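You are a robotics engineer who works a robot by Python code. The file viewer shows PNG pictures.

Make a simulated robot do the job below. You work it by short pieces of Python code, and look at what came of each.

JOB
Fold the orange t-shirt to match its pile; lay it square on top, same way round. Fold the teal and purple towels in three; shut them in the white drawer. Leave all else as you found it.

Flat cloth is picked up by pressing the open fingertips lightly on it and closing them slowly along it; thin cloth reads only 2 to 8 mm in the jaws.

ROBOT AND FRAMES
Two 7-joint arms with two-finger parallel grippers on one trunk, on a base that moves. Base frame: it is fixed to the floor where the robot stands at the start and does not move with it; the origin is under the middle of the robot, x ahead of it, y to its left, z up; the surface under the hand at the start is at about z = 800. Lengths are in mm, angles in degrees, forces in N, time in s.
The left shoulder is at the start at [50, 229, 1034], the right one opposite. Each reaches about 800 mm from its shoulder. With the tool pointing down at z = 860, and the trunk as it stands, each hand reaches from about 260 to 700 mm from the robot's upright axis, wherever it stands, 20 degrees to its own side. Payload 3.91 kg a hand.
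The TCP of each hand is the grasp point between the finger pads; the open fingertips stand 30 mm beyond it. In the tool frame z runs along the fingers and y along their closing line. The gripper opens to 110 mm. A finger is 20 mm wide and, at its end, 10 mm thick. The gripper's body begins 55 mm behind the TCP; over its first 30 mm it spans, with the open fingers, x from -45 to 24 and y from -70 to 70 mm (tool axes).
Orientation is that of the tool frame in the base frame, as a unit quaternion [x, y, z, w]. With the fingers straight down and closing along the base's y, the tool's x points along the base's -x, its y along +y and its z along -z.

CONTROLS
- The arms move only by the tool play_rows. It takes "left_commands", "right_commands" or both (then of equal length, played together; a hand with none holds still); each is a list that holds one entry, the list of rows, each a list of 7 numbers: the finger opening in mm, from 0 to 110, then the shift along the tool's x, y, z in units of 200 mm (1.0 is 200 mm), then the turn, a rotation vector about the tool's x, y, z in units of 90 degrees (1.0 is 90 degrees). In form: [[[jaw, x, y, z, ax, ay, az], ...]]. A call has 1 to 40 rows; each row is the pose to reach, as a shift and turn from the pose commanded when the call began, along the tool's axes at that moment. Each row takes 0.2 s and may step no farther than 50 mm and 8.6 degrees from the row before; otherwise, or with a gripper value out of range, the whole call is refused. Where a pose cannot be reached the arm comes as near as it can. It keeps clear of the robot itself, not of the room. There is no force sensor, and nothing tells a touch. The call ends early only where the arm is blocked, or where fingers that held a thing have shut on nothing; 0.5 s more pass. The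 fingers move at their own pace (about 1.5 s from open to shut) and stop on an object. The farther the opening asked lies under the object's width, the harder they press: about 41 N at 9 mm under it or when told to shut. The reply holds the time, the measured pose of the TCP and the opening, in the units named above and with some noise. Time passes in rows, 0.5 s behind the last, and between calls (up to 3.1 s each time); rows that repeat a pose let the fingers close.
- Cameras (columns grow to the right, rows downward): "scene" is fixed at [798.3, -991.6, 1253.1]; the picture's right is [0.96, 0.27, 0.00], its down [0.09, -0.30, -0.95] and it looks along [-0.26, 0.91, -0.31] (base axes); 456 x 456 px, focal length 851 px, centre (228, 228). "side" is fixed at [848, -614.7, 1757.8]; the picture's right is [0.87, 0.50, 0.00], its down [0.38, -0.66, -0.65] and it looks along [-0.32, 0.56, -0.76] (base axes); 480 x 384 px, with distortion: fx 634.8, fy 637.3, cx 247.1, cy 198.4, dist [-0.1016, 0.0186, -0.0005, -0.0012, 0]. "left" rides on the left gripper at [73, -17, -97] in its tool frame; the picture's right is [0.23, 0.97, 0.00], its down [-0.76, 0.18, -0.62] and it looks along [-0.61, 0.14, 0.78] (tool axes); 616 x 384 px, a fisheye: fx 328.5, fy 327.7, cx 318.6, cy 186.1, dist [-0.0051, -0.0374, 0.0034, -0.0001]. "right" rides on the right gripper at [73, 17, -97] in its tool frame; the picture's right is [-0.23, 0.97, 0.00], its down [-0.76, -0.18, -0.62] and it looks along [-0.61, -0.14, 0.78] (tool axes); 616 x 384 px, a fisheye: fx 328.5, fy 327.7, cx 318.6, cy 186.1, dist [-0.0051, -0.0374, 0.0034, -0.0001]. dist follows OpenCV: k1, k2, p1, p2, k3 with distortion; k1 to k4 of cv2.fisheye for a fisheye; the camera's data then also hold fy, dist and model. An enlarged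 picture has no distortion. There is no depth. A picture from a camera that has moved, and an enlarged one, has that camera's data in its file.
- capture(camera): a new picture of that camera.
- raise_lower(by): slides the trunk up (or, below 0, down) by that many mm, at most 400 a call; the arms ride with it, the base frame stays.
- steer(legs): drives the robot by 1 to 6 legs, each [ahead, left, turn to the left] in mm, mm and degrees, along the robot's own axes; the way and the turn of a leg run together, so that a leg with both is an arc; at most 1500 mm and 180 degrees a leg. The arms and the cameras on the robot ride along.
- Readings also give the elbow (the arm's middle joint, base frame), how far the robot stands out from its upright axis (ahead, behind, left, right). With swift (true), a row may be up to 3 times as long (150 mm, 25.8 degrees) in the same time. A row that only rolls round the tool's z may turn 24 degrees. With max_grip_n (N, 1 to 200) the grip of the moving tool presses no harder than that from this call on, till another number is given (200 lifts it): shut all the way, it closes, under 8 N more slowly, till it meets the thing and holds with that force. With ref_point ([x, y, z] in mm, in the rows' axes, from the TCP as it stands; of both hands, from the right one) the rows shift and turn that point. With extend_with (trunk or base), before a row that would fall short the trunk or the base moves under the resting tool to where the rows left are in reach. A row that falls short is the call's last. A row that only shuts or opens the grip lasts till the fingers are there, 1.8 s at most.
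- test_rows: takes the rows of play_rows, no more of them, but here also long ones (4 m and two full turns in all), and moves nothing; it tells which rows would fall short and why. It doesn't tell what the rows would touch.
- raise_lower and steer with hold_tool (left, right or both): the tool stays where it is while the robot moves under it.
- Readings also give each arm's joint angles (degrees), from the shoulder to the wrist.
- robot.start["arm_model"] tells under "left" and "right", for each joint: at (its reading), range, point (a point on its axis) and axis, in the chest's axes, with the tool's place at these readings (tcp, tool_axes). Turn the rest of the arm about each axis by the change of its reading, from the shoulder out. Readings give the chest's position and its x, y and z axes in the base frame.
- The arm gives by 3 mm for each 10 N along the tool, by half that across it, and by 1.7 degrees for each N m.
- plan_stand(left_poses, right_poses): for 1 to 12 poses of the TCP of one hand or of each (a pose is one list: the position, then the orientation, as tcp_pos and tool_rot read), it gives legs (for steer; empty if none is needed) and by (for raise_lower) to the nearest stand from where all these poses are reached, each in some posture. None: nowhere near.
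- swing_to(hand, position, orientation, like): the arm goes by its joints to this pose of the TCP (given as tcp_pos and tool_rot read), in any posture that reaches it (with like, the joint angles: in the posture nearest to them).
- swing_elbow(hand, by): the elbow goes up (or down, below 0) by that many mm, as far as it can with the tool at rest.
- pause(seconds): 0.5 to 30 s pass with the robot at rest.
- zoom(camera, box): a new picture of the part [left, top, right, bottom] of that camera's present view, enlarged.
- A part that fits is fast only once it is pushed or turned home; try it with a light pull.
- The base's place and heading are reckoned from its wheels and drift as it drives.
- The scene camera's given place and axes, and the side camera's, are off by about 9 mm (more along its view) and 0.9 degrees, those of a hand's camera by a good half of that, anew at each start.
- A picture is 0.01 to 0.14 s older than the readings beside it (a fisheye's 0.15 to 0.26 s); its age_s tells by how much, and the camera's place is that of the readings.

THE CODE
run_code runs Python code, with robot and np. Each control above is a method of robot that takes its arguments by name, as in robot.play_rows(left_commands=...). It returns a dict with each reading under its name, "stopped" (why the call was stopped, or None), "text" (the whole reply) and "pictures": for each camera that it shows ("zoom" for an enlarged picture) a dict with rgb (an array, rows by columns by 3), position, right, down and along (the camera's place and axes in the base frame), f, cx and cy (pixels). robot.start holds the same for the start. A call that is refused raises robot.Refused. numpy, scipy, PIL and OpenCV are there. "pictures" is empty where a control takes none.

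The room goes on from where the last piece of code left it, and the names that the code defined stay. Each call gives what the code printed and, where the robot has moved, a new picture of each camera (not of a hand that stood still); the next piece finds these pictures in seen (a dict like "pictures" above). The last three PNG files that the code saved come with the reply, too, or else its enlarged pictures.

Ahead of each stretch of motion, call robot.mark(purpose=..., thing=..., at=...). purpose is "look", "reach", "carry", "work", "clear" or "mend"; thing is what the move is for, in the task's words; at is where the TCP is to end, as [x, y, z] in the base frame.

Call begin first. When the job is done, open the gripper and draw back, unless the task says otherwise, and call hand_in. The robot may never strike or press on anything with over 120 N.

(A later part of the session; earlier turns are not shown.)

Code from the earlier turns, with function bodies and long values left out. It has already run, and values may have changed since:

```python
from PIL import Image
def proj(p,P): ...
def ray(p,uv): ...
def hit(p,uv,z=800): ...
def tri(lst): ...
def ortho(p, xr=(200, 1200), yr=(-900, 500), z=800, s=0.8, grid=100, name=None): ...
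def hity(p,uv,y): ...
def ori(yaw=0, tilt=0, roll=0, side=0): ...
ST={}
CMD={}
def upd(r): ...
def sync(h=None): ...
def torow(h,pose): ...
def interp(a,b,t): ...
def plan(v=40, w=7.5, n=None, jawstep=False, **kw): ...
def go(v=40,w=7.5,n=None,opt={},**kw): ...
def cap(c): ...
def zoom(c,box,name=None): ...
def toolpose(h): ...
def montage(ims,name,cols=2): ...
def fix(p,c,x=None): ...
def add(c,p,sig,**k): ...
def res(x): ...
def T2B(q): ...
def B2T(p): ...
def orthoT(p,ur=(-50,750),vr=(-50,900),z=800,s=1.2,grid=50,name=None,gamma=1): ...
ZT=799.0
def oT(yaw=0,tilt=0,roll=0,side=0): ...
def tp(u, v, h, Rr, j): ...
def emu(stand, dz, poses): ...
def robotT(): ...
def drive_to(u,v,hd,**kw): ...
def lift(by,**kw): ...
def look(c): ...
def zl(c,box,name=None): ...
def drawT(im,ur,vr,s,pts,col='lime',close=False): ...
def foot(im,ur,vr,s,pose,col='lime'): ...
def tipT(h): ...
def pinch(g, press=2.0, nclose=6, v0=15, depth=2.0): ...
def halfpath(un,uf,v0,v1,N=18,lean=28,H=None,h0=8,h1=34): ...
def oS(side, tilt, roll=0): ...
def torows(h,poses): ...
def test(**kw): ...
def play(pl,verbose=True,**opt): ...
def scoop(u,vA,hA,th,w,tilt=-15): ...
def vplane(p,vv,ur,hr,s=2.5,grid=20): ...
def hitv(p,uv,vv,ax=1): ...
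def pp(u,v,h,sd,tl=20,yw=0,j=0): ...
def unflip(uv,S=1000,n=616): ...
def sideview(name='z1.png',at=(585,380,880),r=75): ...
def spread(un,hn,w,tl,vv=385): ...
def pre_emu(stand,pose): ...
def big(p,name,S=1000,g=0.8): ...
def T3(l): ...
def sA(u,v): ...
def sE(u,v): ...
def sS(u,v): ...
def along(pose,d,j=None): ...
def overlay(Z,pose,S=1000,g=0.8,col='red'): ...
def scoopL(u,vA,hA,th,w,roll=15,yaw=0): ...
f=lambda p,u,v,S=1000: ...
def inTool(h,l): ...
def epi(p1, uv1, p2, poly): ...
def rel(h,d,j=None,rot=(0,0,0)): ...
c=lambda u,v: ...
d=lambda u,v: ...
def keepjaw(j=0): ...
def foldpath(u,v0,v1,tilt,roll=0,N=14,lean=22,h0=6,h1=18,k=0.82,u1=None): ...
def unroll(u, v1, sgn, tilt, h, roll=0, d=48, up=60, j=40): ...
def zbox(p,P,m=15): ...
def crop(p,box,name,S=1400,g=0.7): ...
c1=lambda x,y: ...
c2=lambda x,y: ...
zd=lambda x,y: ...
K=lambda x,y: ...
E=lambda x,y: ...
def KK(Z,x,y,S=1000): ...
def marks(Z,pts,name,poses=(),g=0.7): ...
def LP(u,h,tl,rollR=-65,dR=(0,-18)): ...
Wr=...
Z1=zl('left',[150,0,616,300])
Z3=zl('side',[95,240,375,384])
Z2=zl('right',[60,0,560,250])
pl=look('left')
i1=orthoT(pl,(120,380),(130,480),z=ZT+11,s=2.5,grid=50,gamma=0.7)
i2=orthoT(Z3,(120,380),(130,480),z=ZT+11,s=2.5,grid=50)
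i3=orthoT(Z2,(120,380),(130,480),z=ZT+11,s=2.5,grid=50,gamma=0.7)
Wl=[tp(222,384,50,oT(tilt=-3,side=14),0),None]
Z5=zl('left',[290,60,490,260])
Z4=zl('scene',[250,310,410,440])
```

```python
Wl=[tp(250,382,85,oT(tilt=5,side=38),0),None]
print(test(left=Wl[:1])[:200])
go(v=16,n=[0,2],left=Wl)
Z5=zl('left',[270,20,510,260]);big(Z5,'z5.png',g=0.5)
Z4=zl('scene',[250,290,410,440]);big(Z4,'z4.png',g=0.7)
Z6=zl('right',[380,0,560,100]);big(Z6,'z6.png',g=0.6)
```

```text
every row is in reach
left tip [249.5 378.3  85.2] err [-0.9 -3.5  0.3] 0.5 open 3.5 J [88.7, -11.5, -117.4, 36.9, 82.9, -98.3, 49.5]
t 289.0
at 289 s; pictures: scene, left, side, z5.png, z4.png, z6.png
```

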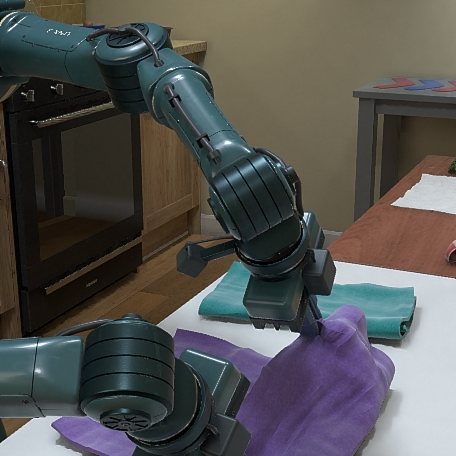

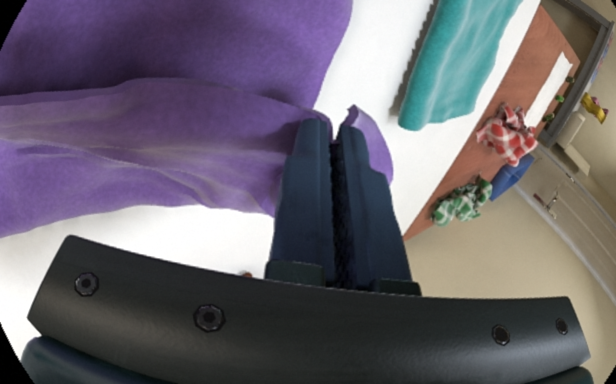

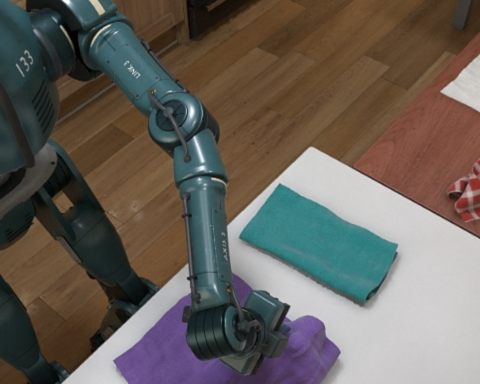

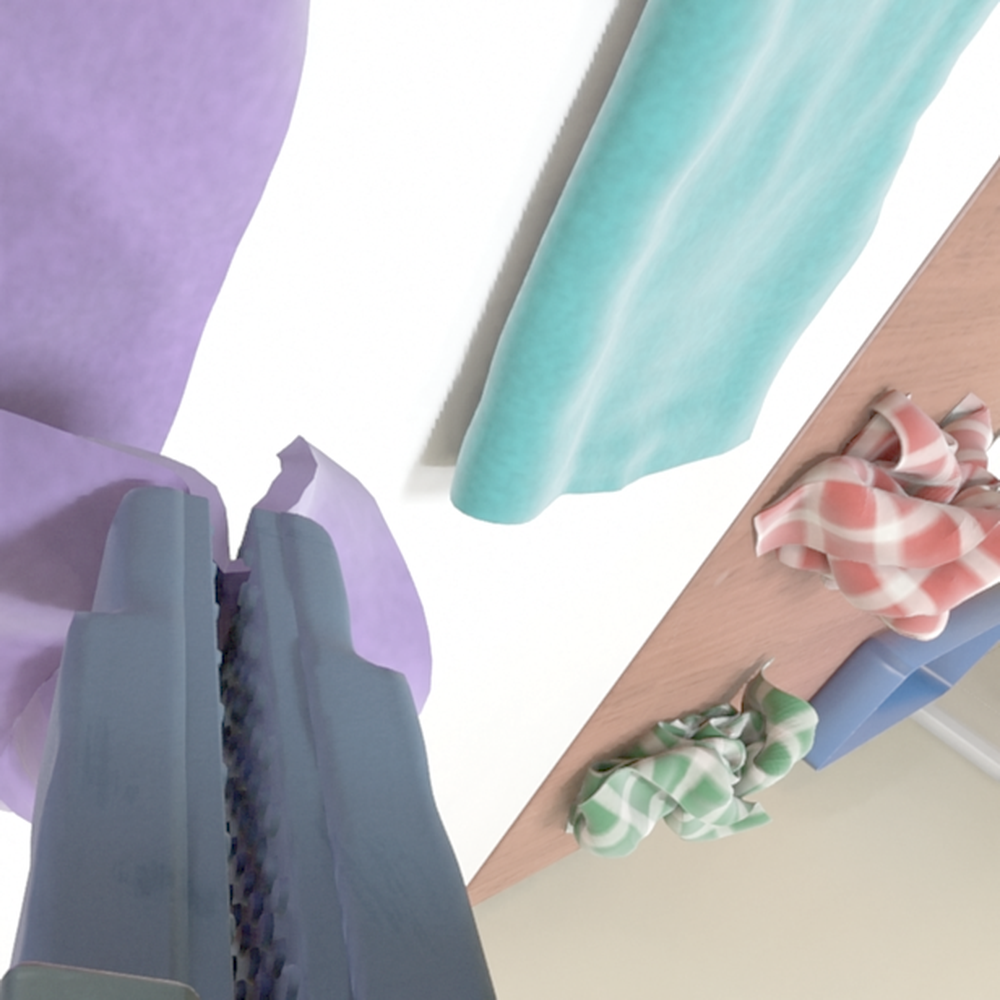

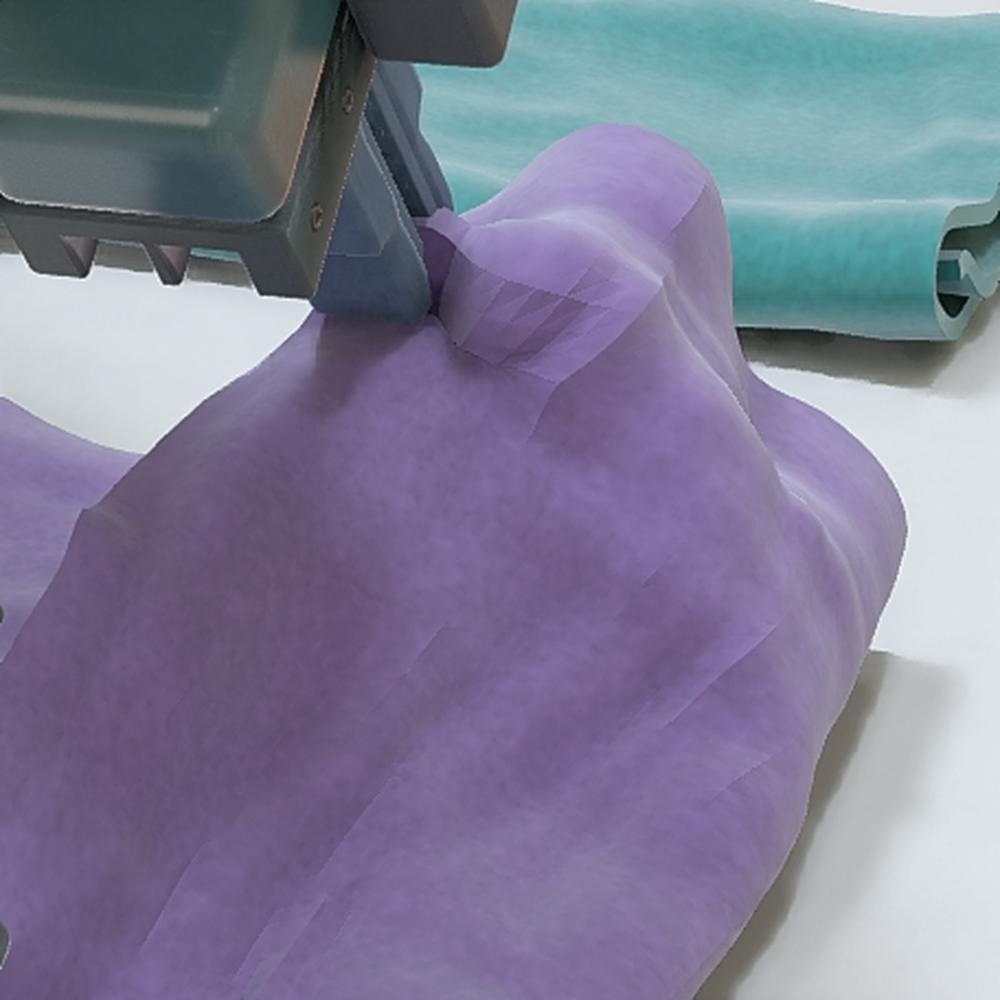

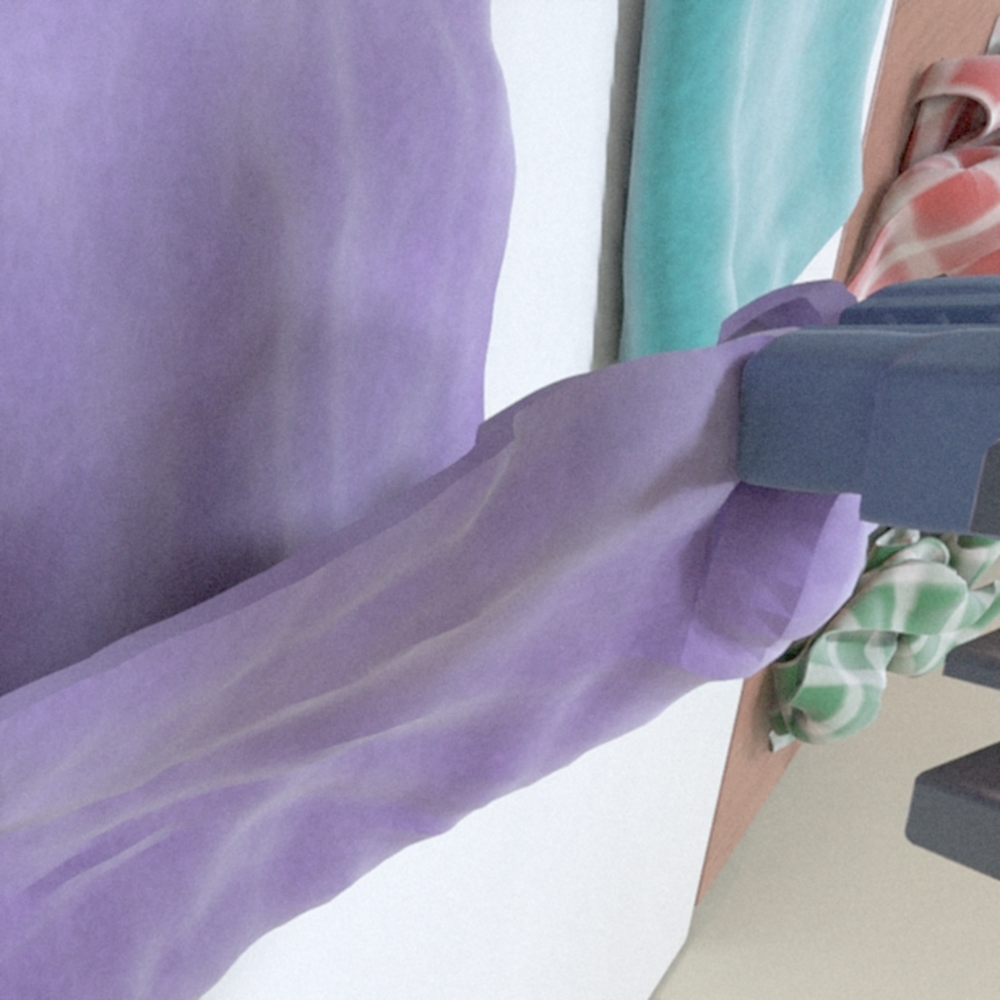

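```python
RRt=CMD['right'][1]
Wl=[tp(222,388,58,oT(tilt=2,side=42),0),tp(200,394,37,oT(tilt=0,side=44),0),tp(216,384,27,oT(tilt=0,side=42),0),tp(228,377,19,oT(tilt=0,side=34),0),None]
Wr=[tp(242,196,22,RRt,0),tp(238,200,22,RRt,0),tp(242,191,21,RRt,0),tp(245,184,20,RRt,0),None]
print(test(left=Wl[:4])[:200])
go(v=[20,14,8,7,7],n=[0,0,0,0,2],left=Wl,right=Wr)
Z5=zl('left',[270,20,510,260]);big(Z5,'z5.png',g=0.5)
Z4=zl('scene',[250,310,410,440]);big(Z4,'z4.png',g=0.7)
Z6=zl('side',[230,290,370,384]);big(Z6,'z6.png',g=0.7)
```

```text
every row is in reach
left tip [227.5 375.9  18.8] err [-0.7 -1.1 -0.3] 0.3 open 3.5 J [82.0, -11.2, -118.0, 35.4, 84.1, -93.9, 48.9]
right tip [245.1 185.3  20. ] err [ 0.4  1.2 -0. ] 0.2 open 2.4 J [50.4, 24.8, -45.0, 61.7, -93.9, 74.8, -154.5]
t 291.4
at 292 s; pictures: scene, right, left, side, z5.png, z4.png, z6.png
```

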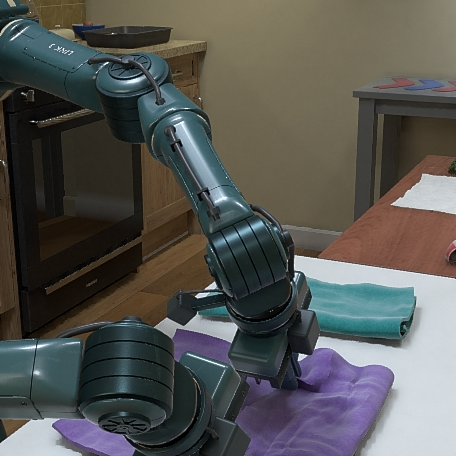

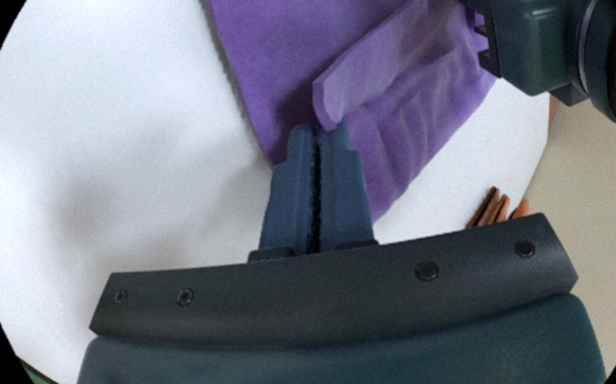

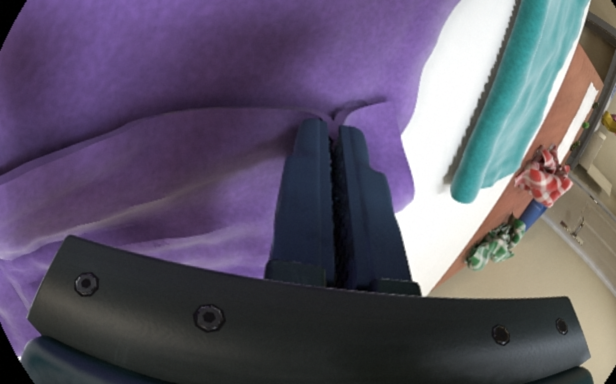

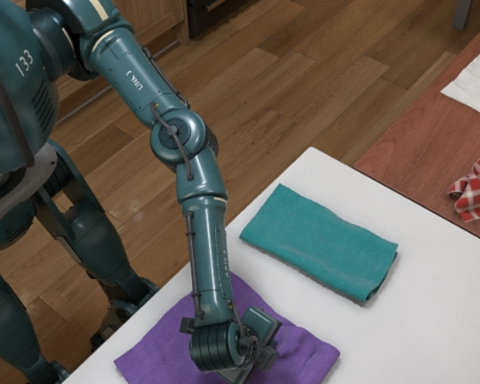

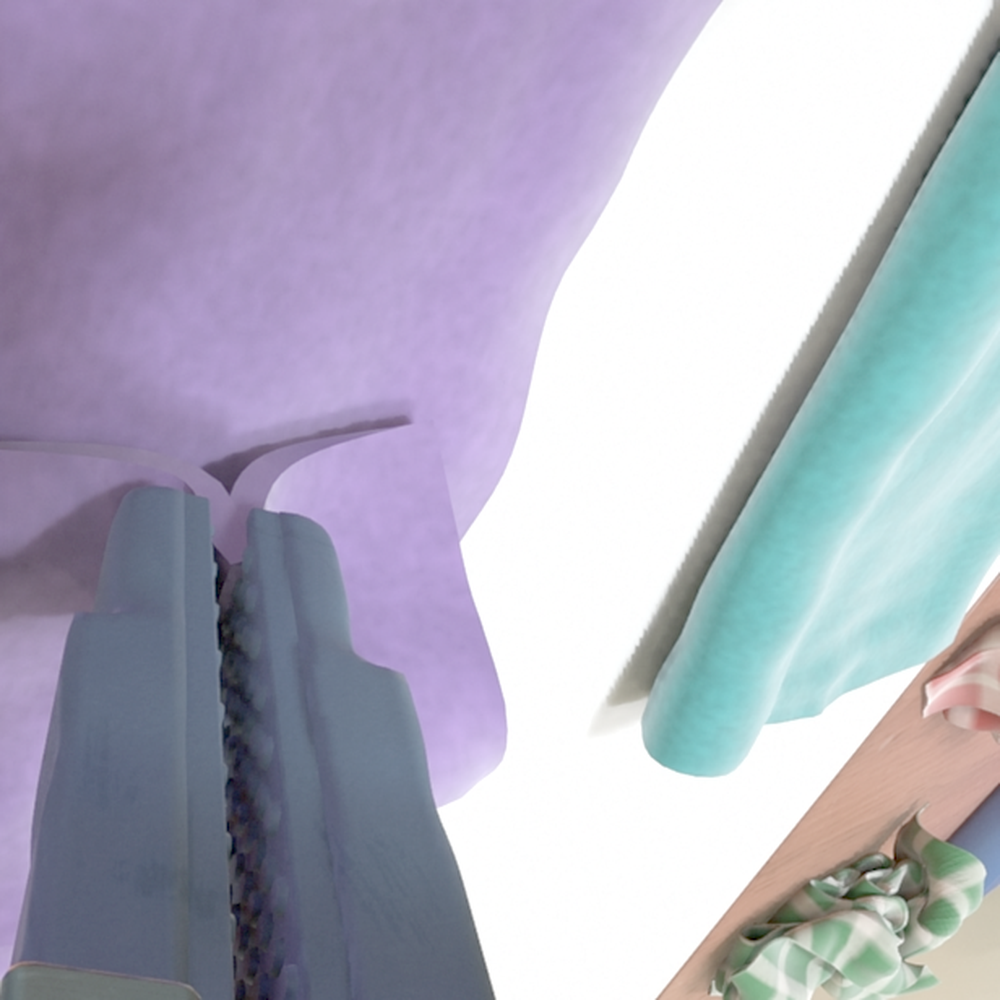

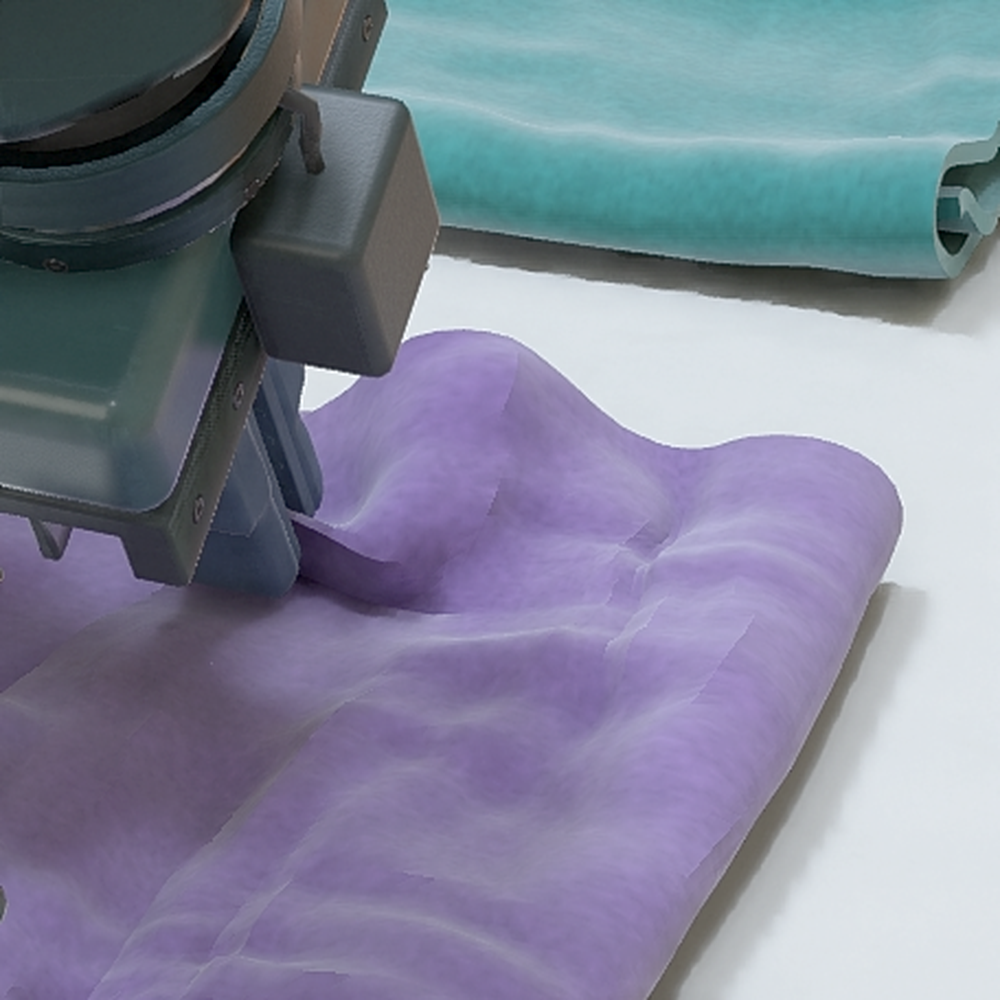

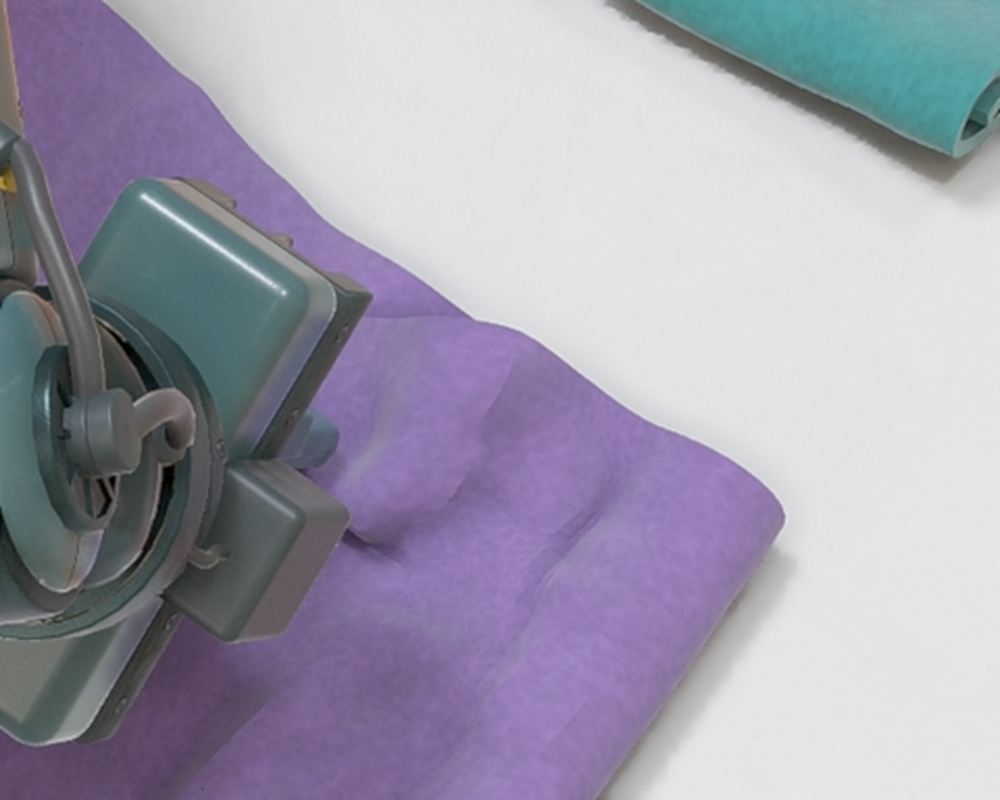

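```python
robot.mark(purpose='clear',thing='purple towel',at=[float(x) for x in tp(200,160,60,oT(),40)[0]])
Wl=[tp(220,383,16,oT(tilt=2,side=14),0),tp(220,383,16,oT(tilt=2,side=10),24),tp(214,390,55,oT(tilt=2,side=5,roll=-15),30)]
Wr=[tp(242,186,20,RRt,0),tp(242,185,21,RRt,16),tp(242,150,42,oT(tilt=4,side=36,roll=-18),22)]
go(v=[10,8,16],n=[0,3,0],left=Wl,right=Wr)
RP=oT(roll=-90)
robot.mark(purpose='reach',thing='purple towel near hem',at=[float(x) for x in tp(78,205,0,RP,40)[0]])
Wl=[tp(150,415,85,oT(roll=-55),40),tp(82,436,62,RP,40),None]
Wr=[tp(165,165,85,oT(side=15,roll=-55),40),tp(78,204,62,RP,40),None]
print(test(left=Wl[:2],right=Wr[:2])[:200])
go(v=30,w=8,n=[0,0,2],left=Wl,right=Wr)
pl=look('left');pr=look('right');pd=look('side')
ur,vr=(0,380),(130,500)
Z3=zl('side',[95,240,375,384])
montage([orthoT(p_,ur,vr,z=ZT+z_,s=2.2,grid=50,gamma=0.7) for p_,z_ in ((pl,5),(pr,5),(Z3,8))],'o.png')
```

```text
left tip [213.8 389.4  55.2] err [-0.4 -0.6  0.2] 0.3 open 28.3 J [90.9, 17.9, -106.9, 73.2, 91.0, -77.3, 40.7]
right tip [241.4 151.1  41.6] err [-0.5  1.1 -0.4] 0.2 open 23.1 J [52.8, 29.6, -46.3, 67.7, -96.1, 78.8, -141.5]
t 293.9
every row is in reach
left tip [ 81.6 435.1  62. ] err [-0.5 -0.8  0. ] 0.2 open 40.2 J [93.6, 40.0, -108.6, 111.0, 86.8, -73.8, -18.8]
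right tip [ 78.  204.4  62.3] err [-0.1  0.4  0.3] 0.2 open 40.2 J [59.7, 27.6, -68.2, 107.3, -114.2, 103.3, -18.5]
t 296.9
at 297 s; pictures: scene, right, left, side, o.png
```

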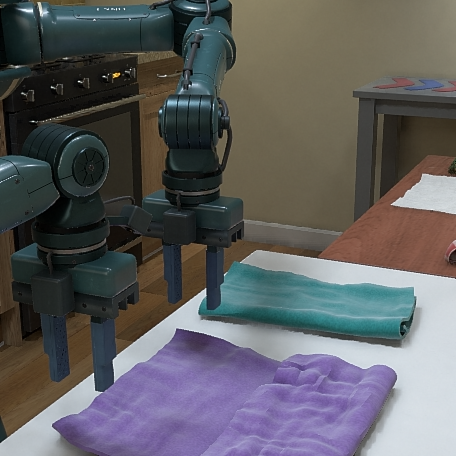

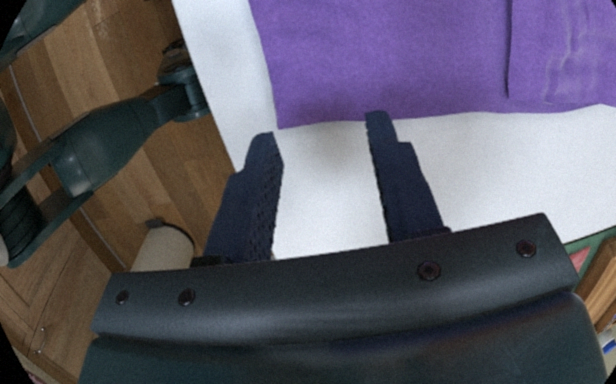

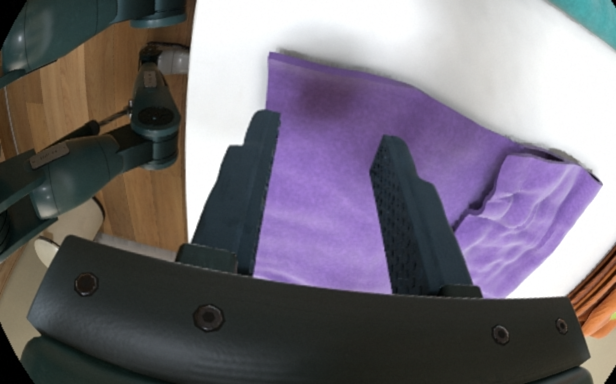

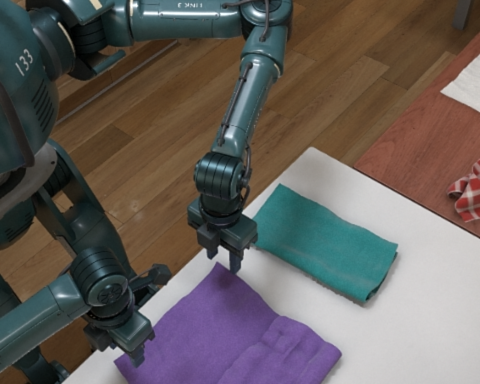

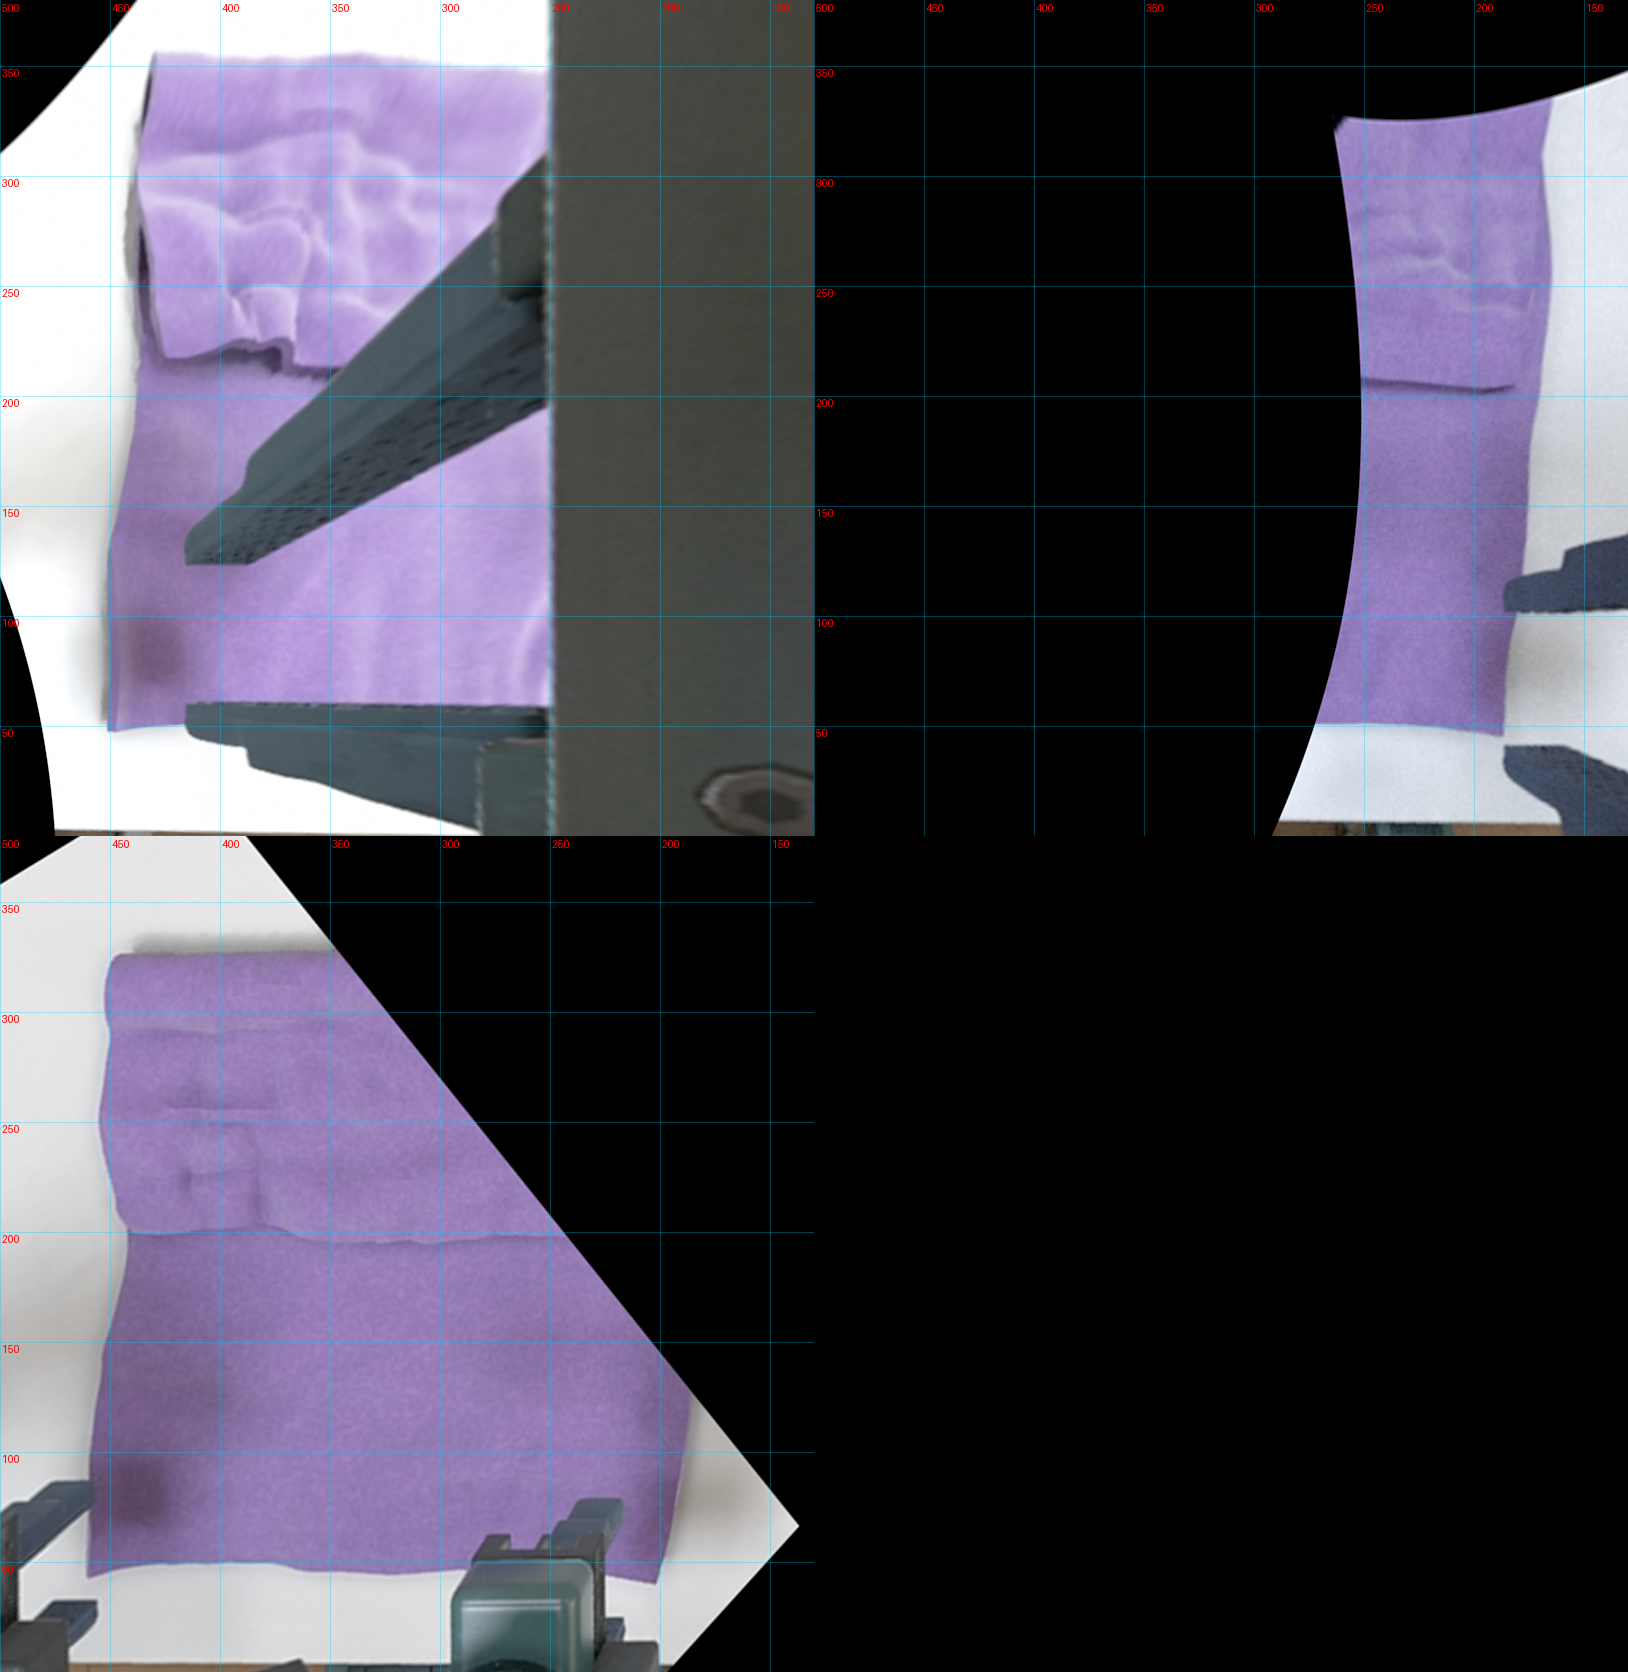

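```python
def foldU(v0,v1,u0,u1,N=14,lean=22,h0=6,h1=24,k=0.82,roll=-90):
    W=[];L=(u1-u0)/2
    for i in range(1,N+1):
        s_=i/N;s_=0.7*s_+0.3*(0.5-0.5*np.cos(np.pi*s_));th=np.pi*s_
        W.append(tp((u0+u1)/2-L*np.cos(th),v0+(v1-v0)*s_,h0+(h1-h0)*s_+k*abs(L)*np.sin(th),oT(tilt=-np.sign(L)*lean*s_**1.3,roll=roll),0))
    return W
for us,dz in ((-329,0),(-329,-100),(-290,0),(-260,0),(-245,0)):
    for lean in (22,12):
        a_=[tp(75,435,0,RP,40)]+foldU(435,423,75,303,N=6,lean=lean);b_=[tp(75,200,0,RP,40)]+foldU(200,186,75,303,N=6,lean=lean)
        print(us,dz,lean,test(left=emu((us,287,0),dz,a_),right=emu((us,287,0),dz,b_))[:140])
```

```text
-329 0 22 left hand would fall short: row 6, 7 (row 6: the arm is stretched; short by 39.0 mm and 3.0 degrees; no clear posture reaches the last pose 
-329 0 12 left hand would fall short: row 6, 7 (row 6: the arm is stretched; short by 12.0 mm and 1.0 degrees; no clear posture reaches the last pose 
-329 -100 22 left hand would fall short: row 6, 7 (row 6: the arm is stretched; short by 38.0 mm and 3.0 degrees; no clear posture reaches the last pose 
-329 -100 12 left hand would fall short: row 6, 7 (row 6: joint 4 at its end (1 is at the shoulder); short by 8.0 mm and 0.0 degrees; no clear posture re
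-290 0 22 left hand would fall short: row 6, 7 (row 6: the arm is stretched; short by 4.0 mm and 0.0 degrees; no clear posture reaches the last pose f
-290 0 12 right hand would fall short: row 7 (row 7: the arm is stretched; short by 4.0 mm and 0.0 degrees; the last pose is in reach with the trunk m
-260 0 22 left hand would fall short: row 7 (row 7: the arm is stretched; short by 8.0 mm and 1.0 degrees; the last pose is in reach with the trunk mo
-260 0 12 every row is in reach
-245 0 22 every row is in reach
-245 0 12 every row is in reach
at 297 s; pictures: scene, side
```

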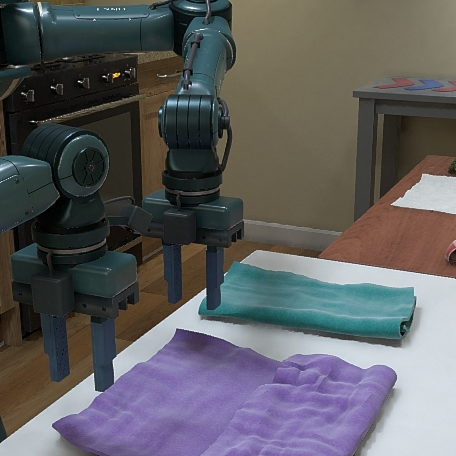

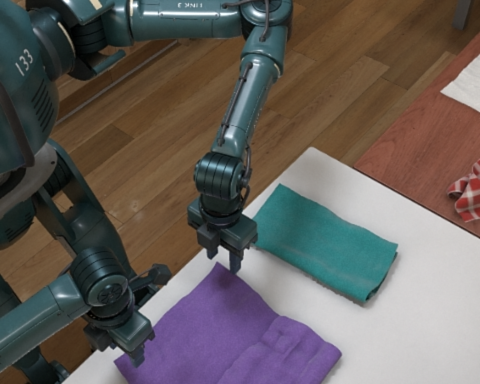

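```python
go(v=25,left=[tp(76,435,18,RP,40)],right=[tp(74,200,18,RP,40)])
pinch({'left':(76,435,4,RP,40),'right':(74,200,1.5,RP,40)},nclose=3)
print(ST['left_opening'],ST['right_opening'])
Z1=zl('left',[200,40,440,280]);Z2=zl('right',[200,40,440,280])
montage([Image.fromarray((255*(z_['rgb']/255.)**0.6).astype(np.uint8)) for z_ in (Z1,Z2)],'m.png')
```

```text
left tip [ 75.5 434.   17.6] err [-0.6 -0.8 -0.4] 0.3 open 40.2 J [88.9, 38.8, -111.3, 109.7, 81.5, -69.5, -17.3]
right tip [ 73.9 200.4  17.6] err [-0.2  0.3 -0.4] 0.3 open 40.2 J [58.3, 29.5, -74.4, 105.9, -116.7, 95.9, -19.1]
t 297.8
left tip [ 75.7 434.2   4.9] err [-0.4 -0.6  2.9] 0.2 open 40.2 J [87.3, 38.3, -111.8, 108.5, 80.1, -68.4, -17.3]
right tip [ 73.3 200.2   1.6] err [-0.8  0.3  2.1] 0.3 open 40.2 J [57.0, 29.3, -75.6, 104.6, -118.5, 94.0, -19.7]
t 298.7
press {'left': np.float64(2.9000000000000004), 'right': np.float64(2.1)}
left tip [ 76.4 434.2   5.2] err [ 0.2 -1.1  2.5] 0.3 open 3.8 J [87.3, 38.3, -111.7, 108.4, 80.1, -68.5, -17.7]
right tip [ 74.  201.    1.7] err [0.  0.5 2.2] 0.3 open 5.9 J [57.1, 29.3, -75.4, 104.4, -118.0, 93.9, -19.8]
t 305.0
left [ 76.4 434.2   5.2]
right [ 74.  201.    1.7]
3.8 5.9
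at 305 s; pictures: scene, right, left, side, m.png
```

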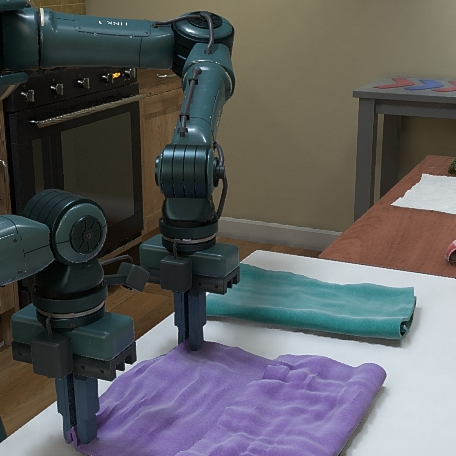

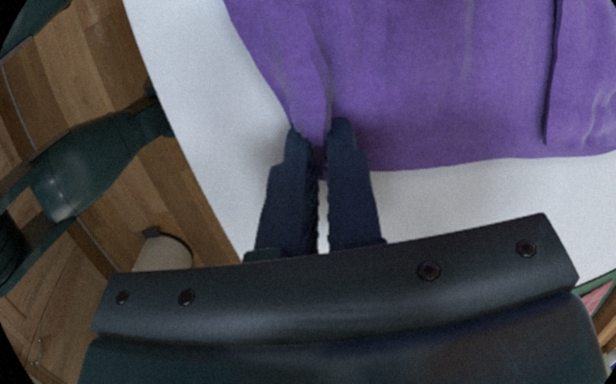

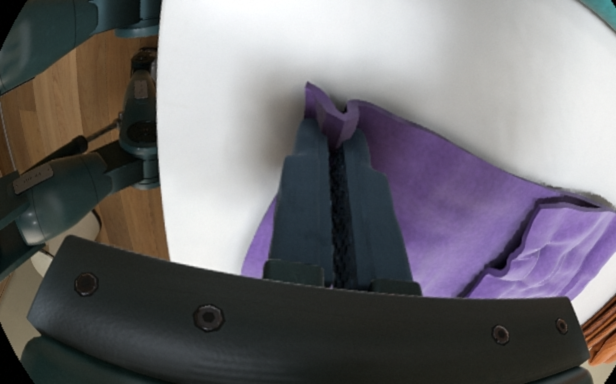

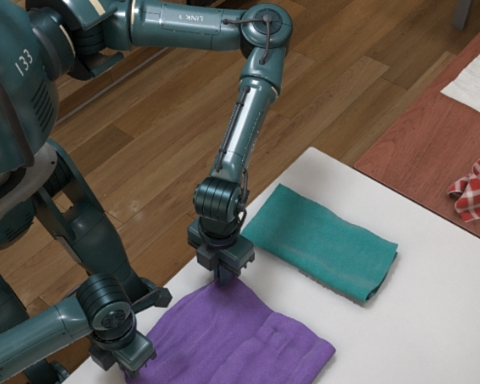

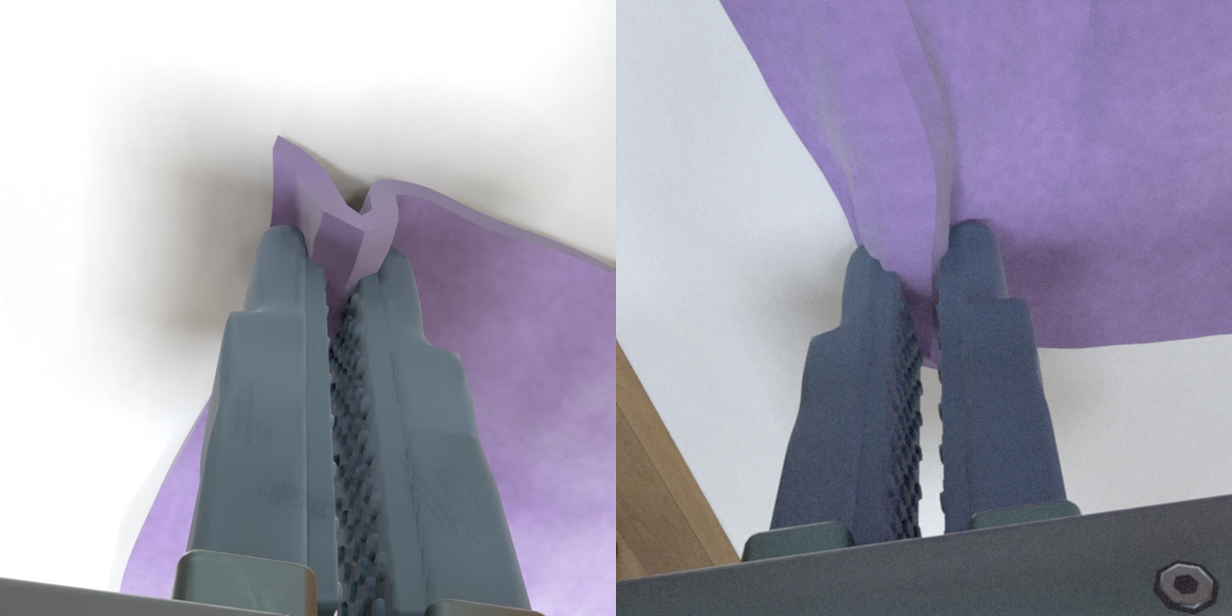

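```python
robot.mark(purpose='work',thing='purple towel',at=[float(x) for x in tp(240,186,24,RP,0)[0]])
go(v=[10,18,10],n=[0,0,2],left=[tp(66,432,14,RP,0),tp(15,422,24,RP,0),None],right=[tp(64,199,11,RP,0),tp(13,189,21,RP,0),None])
pl=look('left');pr=look('right');Z3=zl('side',[95,240,375,384])
ur,vr=(-30,330),(130,500)
Z1=zl('left',[380,60,616,300]);Z2=zl('right',[380,0,616,200])
montage([orthoT(p_,ur,vr,z=ZT+z_,s=2.2,grid=50,gamma=0.7) for p_,z_ in ((Z1,12),(Z2,12),(Z3,10))],'o.png')
```

```text
left tip [ 14.4 421.8  23.9] err [-0.6 -0.1 -0.1] 0.2 open 3.8 J [89.5, 39.8, -112.7, 122.3, 77.1, -70.9, -5.3]
right tip [ 12.5 189.2  20.8] err [-0.4  0.1 -0.2] 0.3 open 4.2 J [55.1, 34.7, -75.5, 119.8, -117.8, 97.6, -10.8]
t 306.5
at 307 s; pictures: scene, right, left, side, o.png
```

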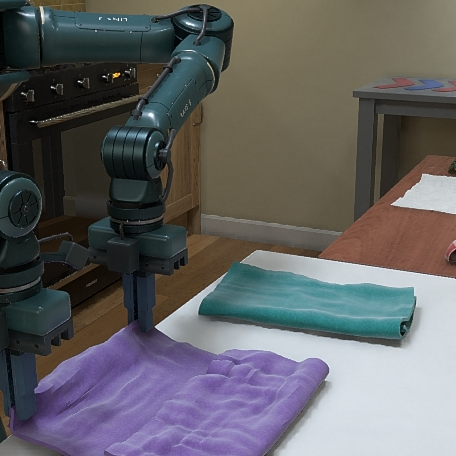

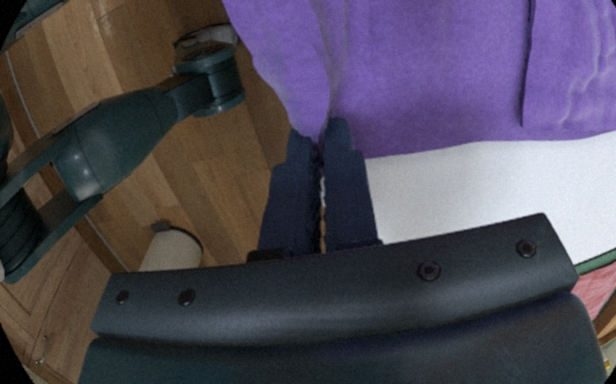

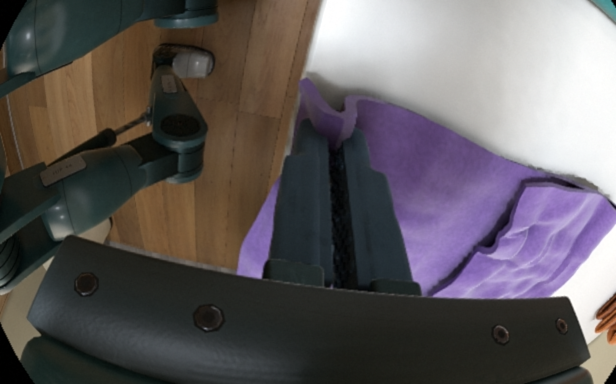

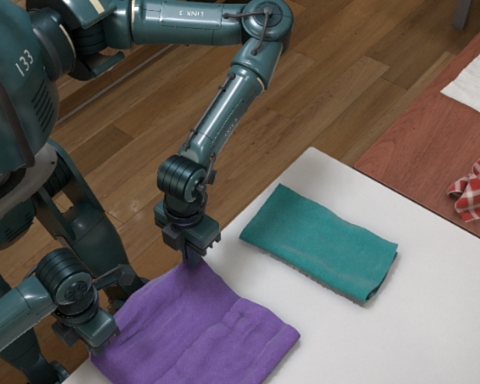

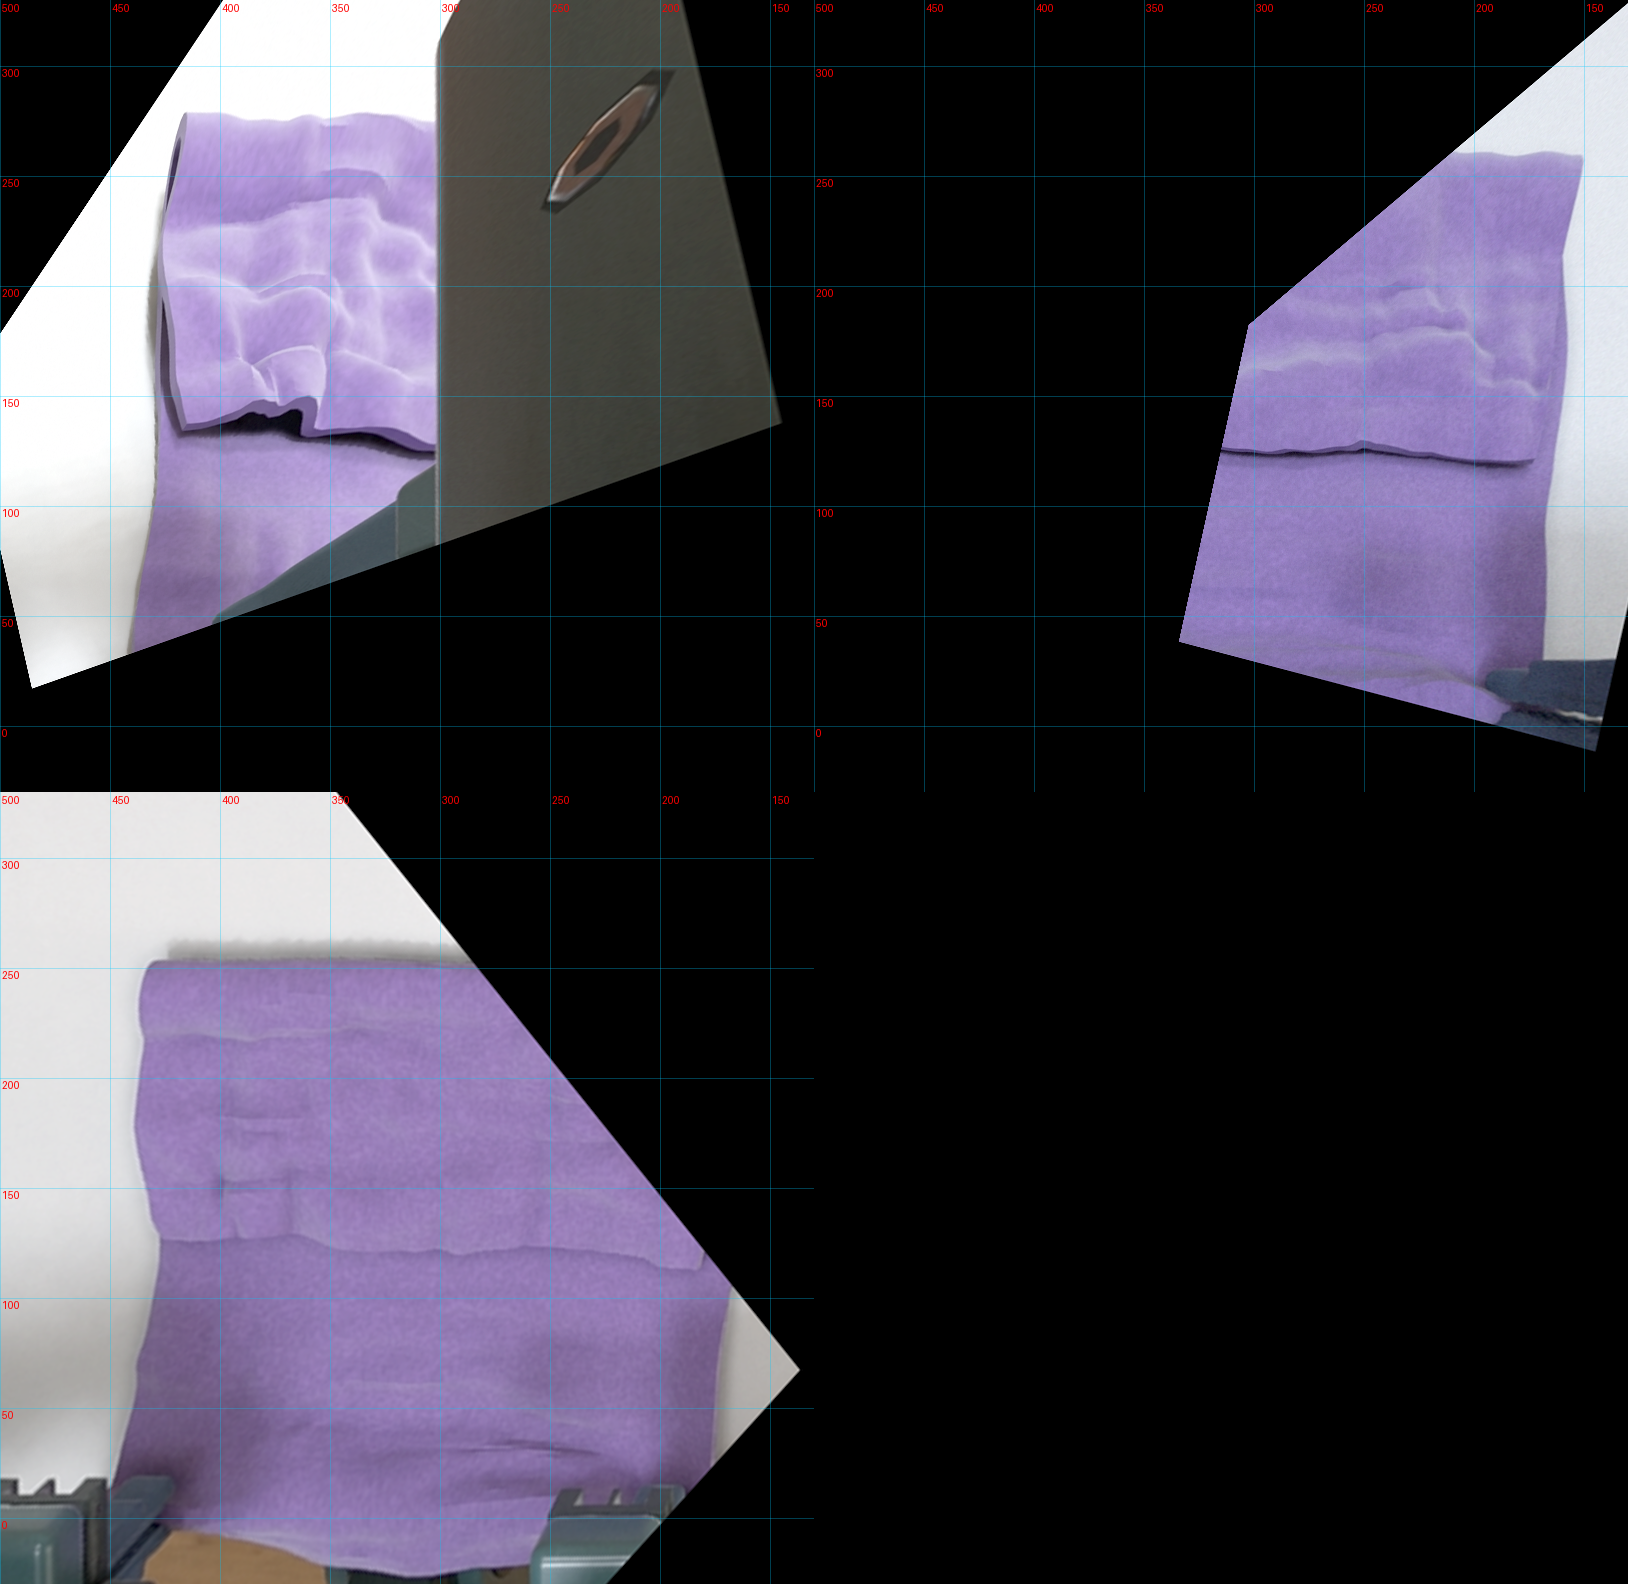

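```python
Wl=foldU(422,412,15,222,N=13,lean=22,h0=24,h1=25,k=0.74);Wr=foldU(189,180,13,208,N=13,lean=22,h0=21,h1=22,k=0.76)
print(test(left=Wl[3::3],right=Wr[3::3])[:300])
go(v=40,n=[0]*13+[2],left=Wl+[None],right=Wr+[None])
pl=look('left');pr=look('right');Z3=zl('side',[95,240,375,384])
ur,vr=(50,330),(130,500)
montage([orthoT(p_,ur,vr,z=ZT+z_,s=2.2,grid=50,gamma=0.7) for p_,z_ in ((pl,15),(pr,15),(Z3,12))],'o.png')
Z4=zl('scene',[110,310,350,456]);big(Z4,'z4.png',g=0.7)
```

```text
every row is in reach
left tip [221.9 411.5  24.4] err [-0.3 -0.5 -0.5] 0.3 open 3.8 J [79.9, 0.3, -102.2, 21.4, 105.4, -96.5, -69.3]
right tip [207.9 180.6  22.5] err [-0.1  0.5  0.5] 0.1 open 4.2 J [74.2, 3.4, -79.1, 31.5, -96.3, 101.0, -62.1]
t 309.7
at 310 s; pictures: scene, right, left, side, o.png, z4.png
```

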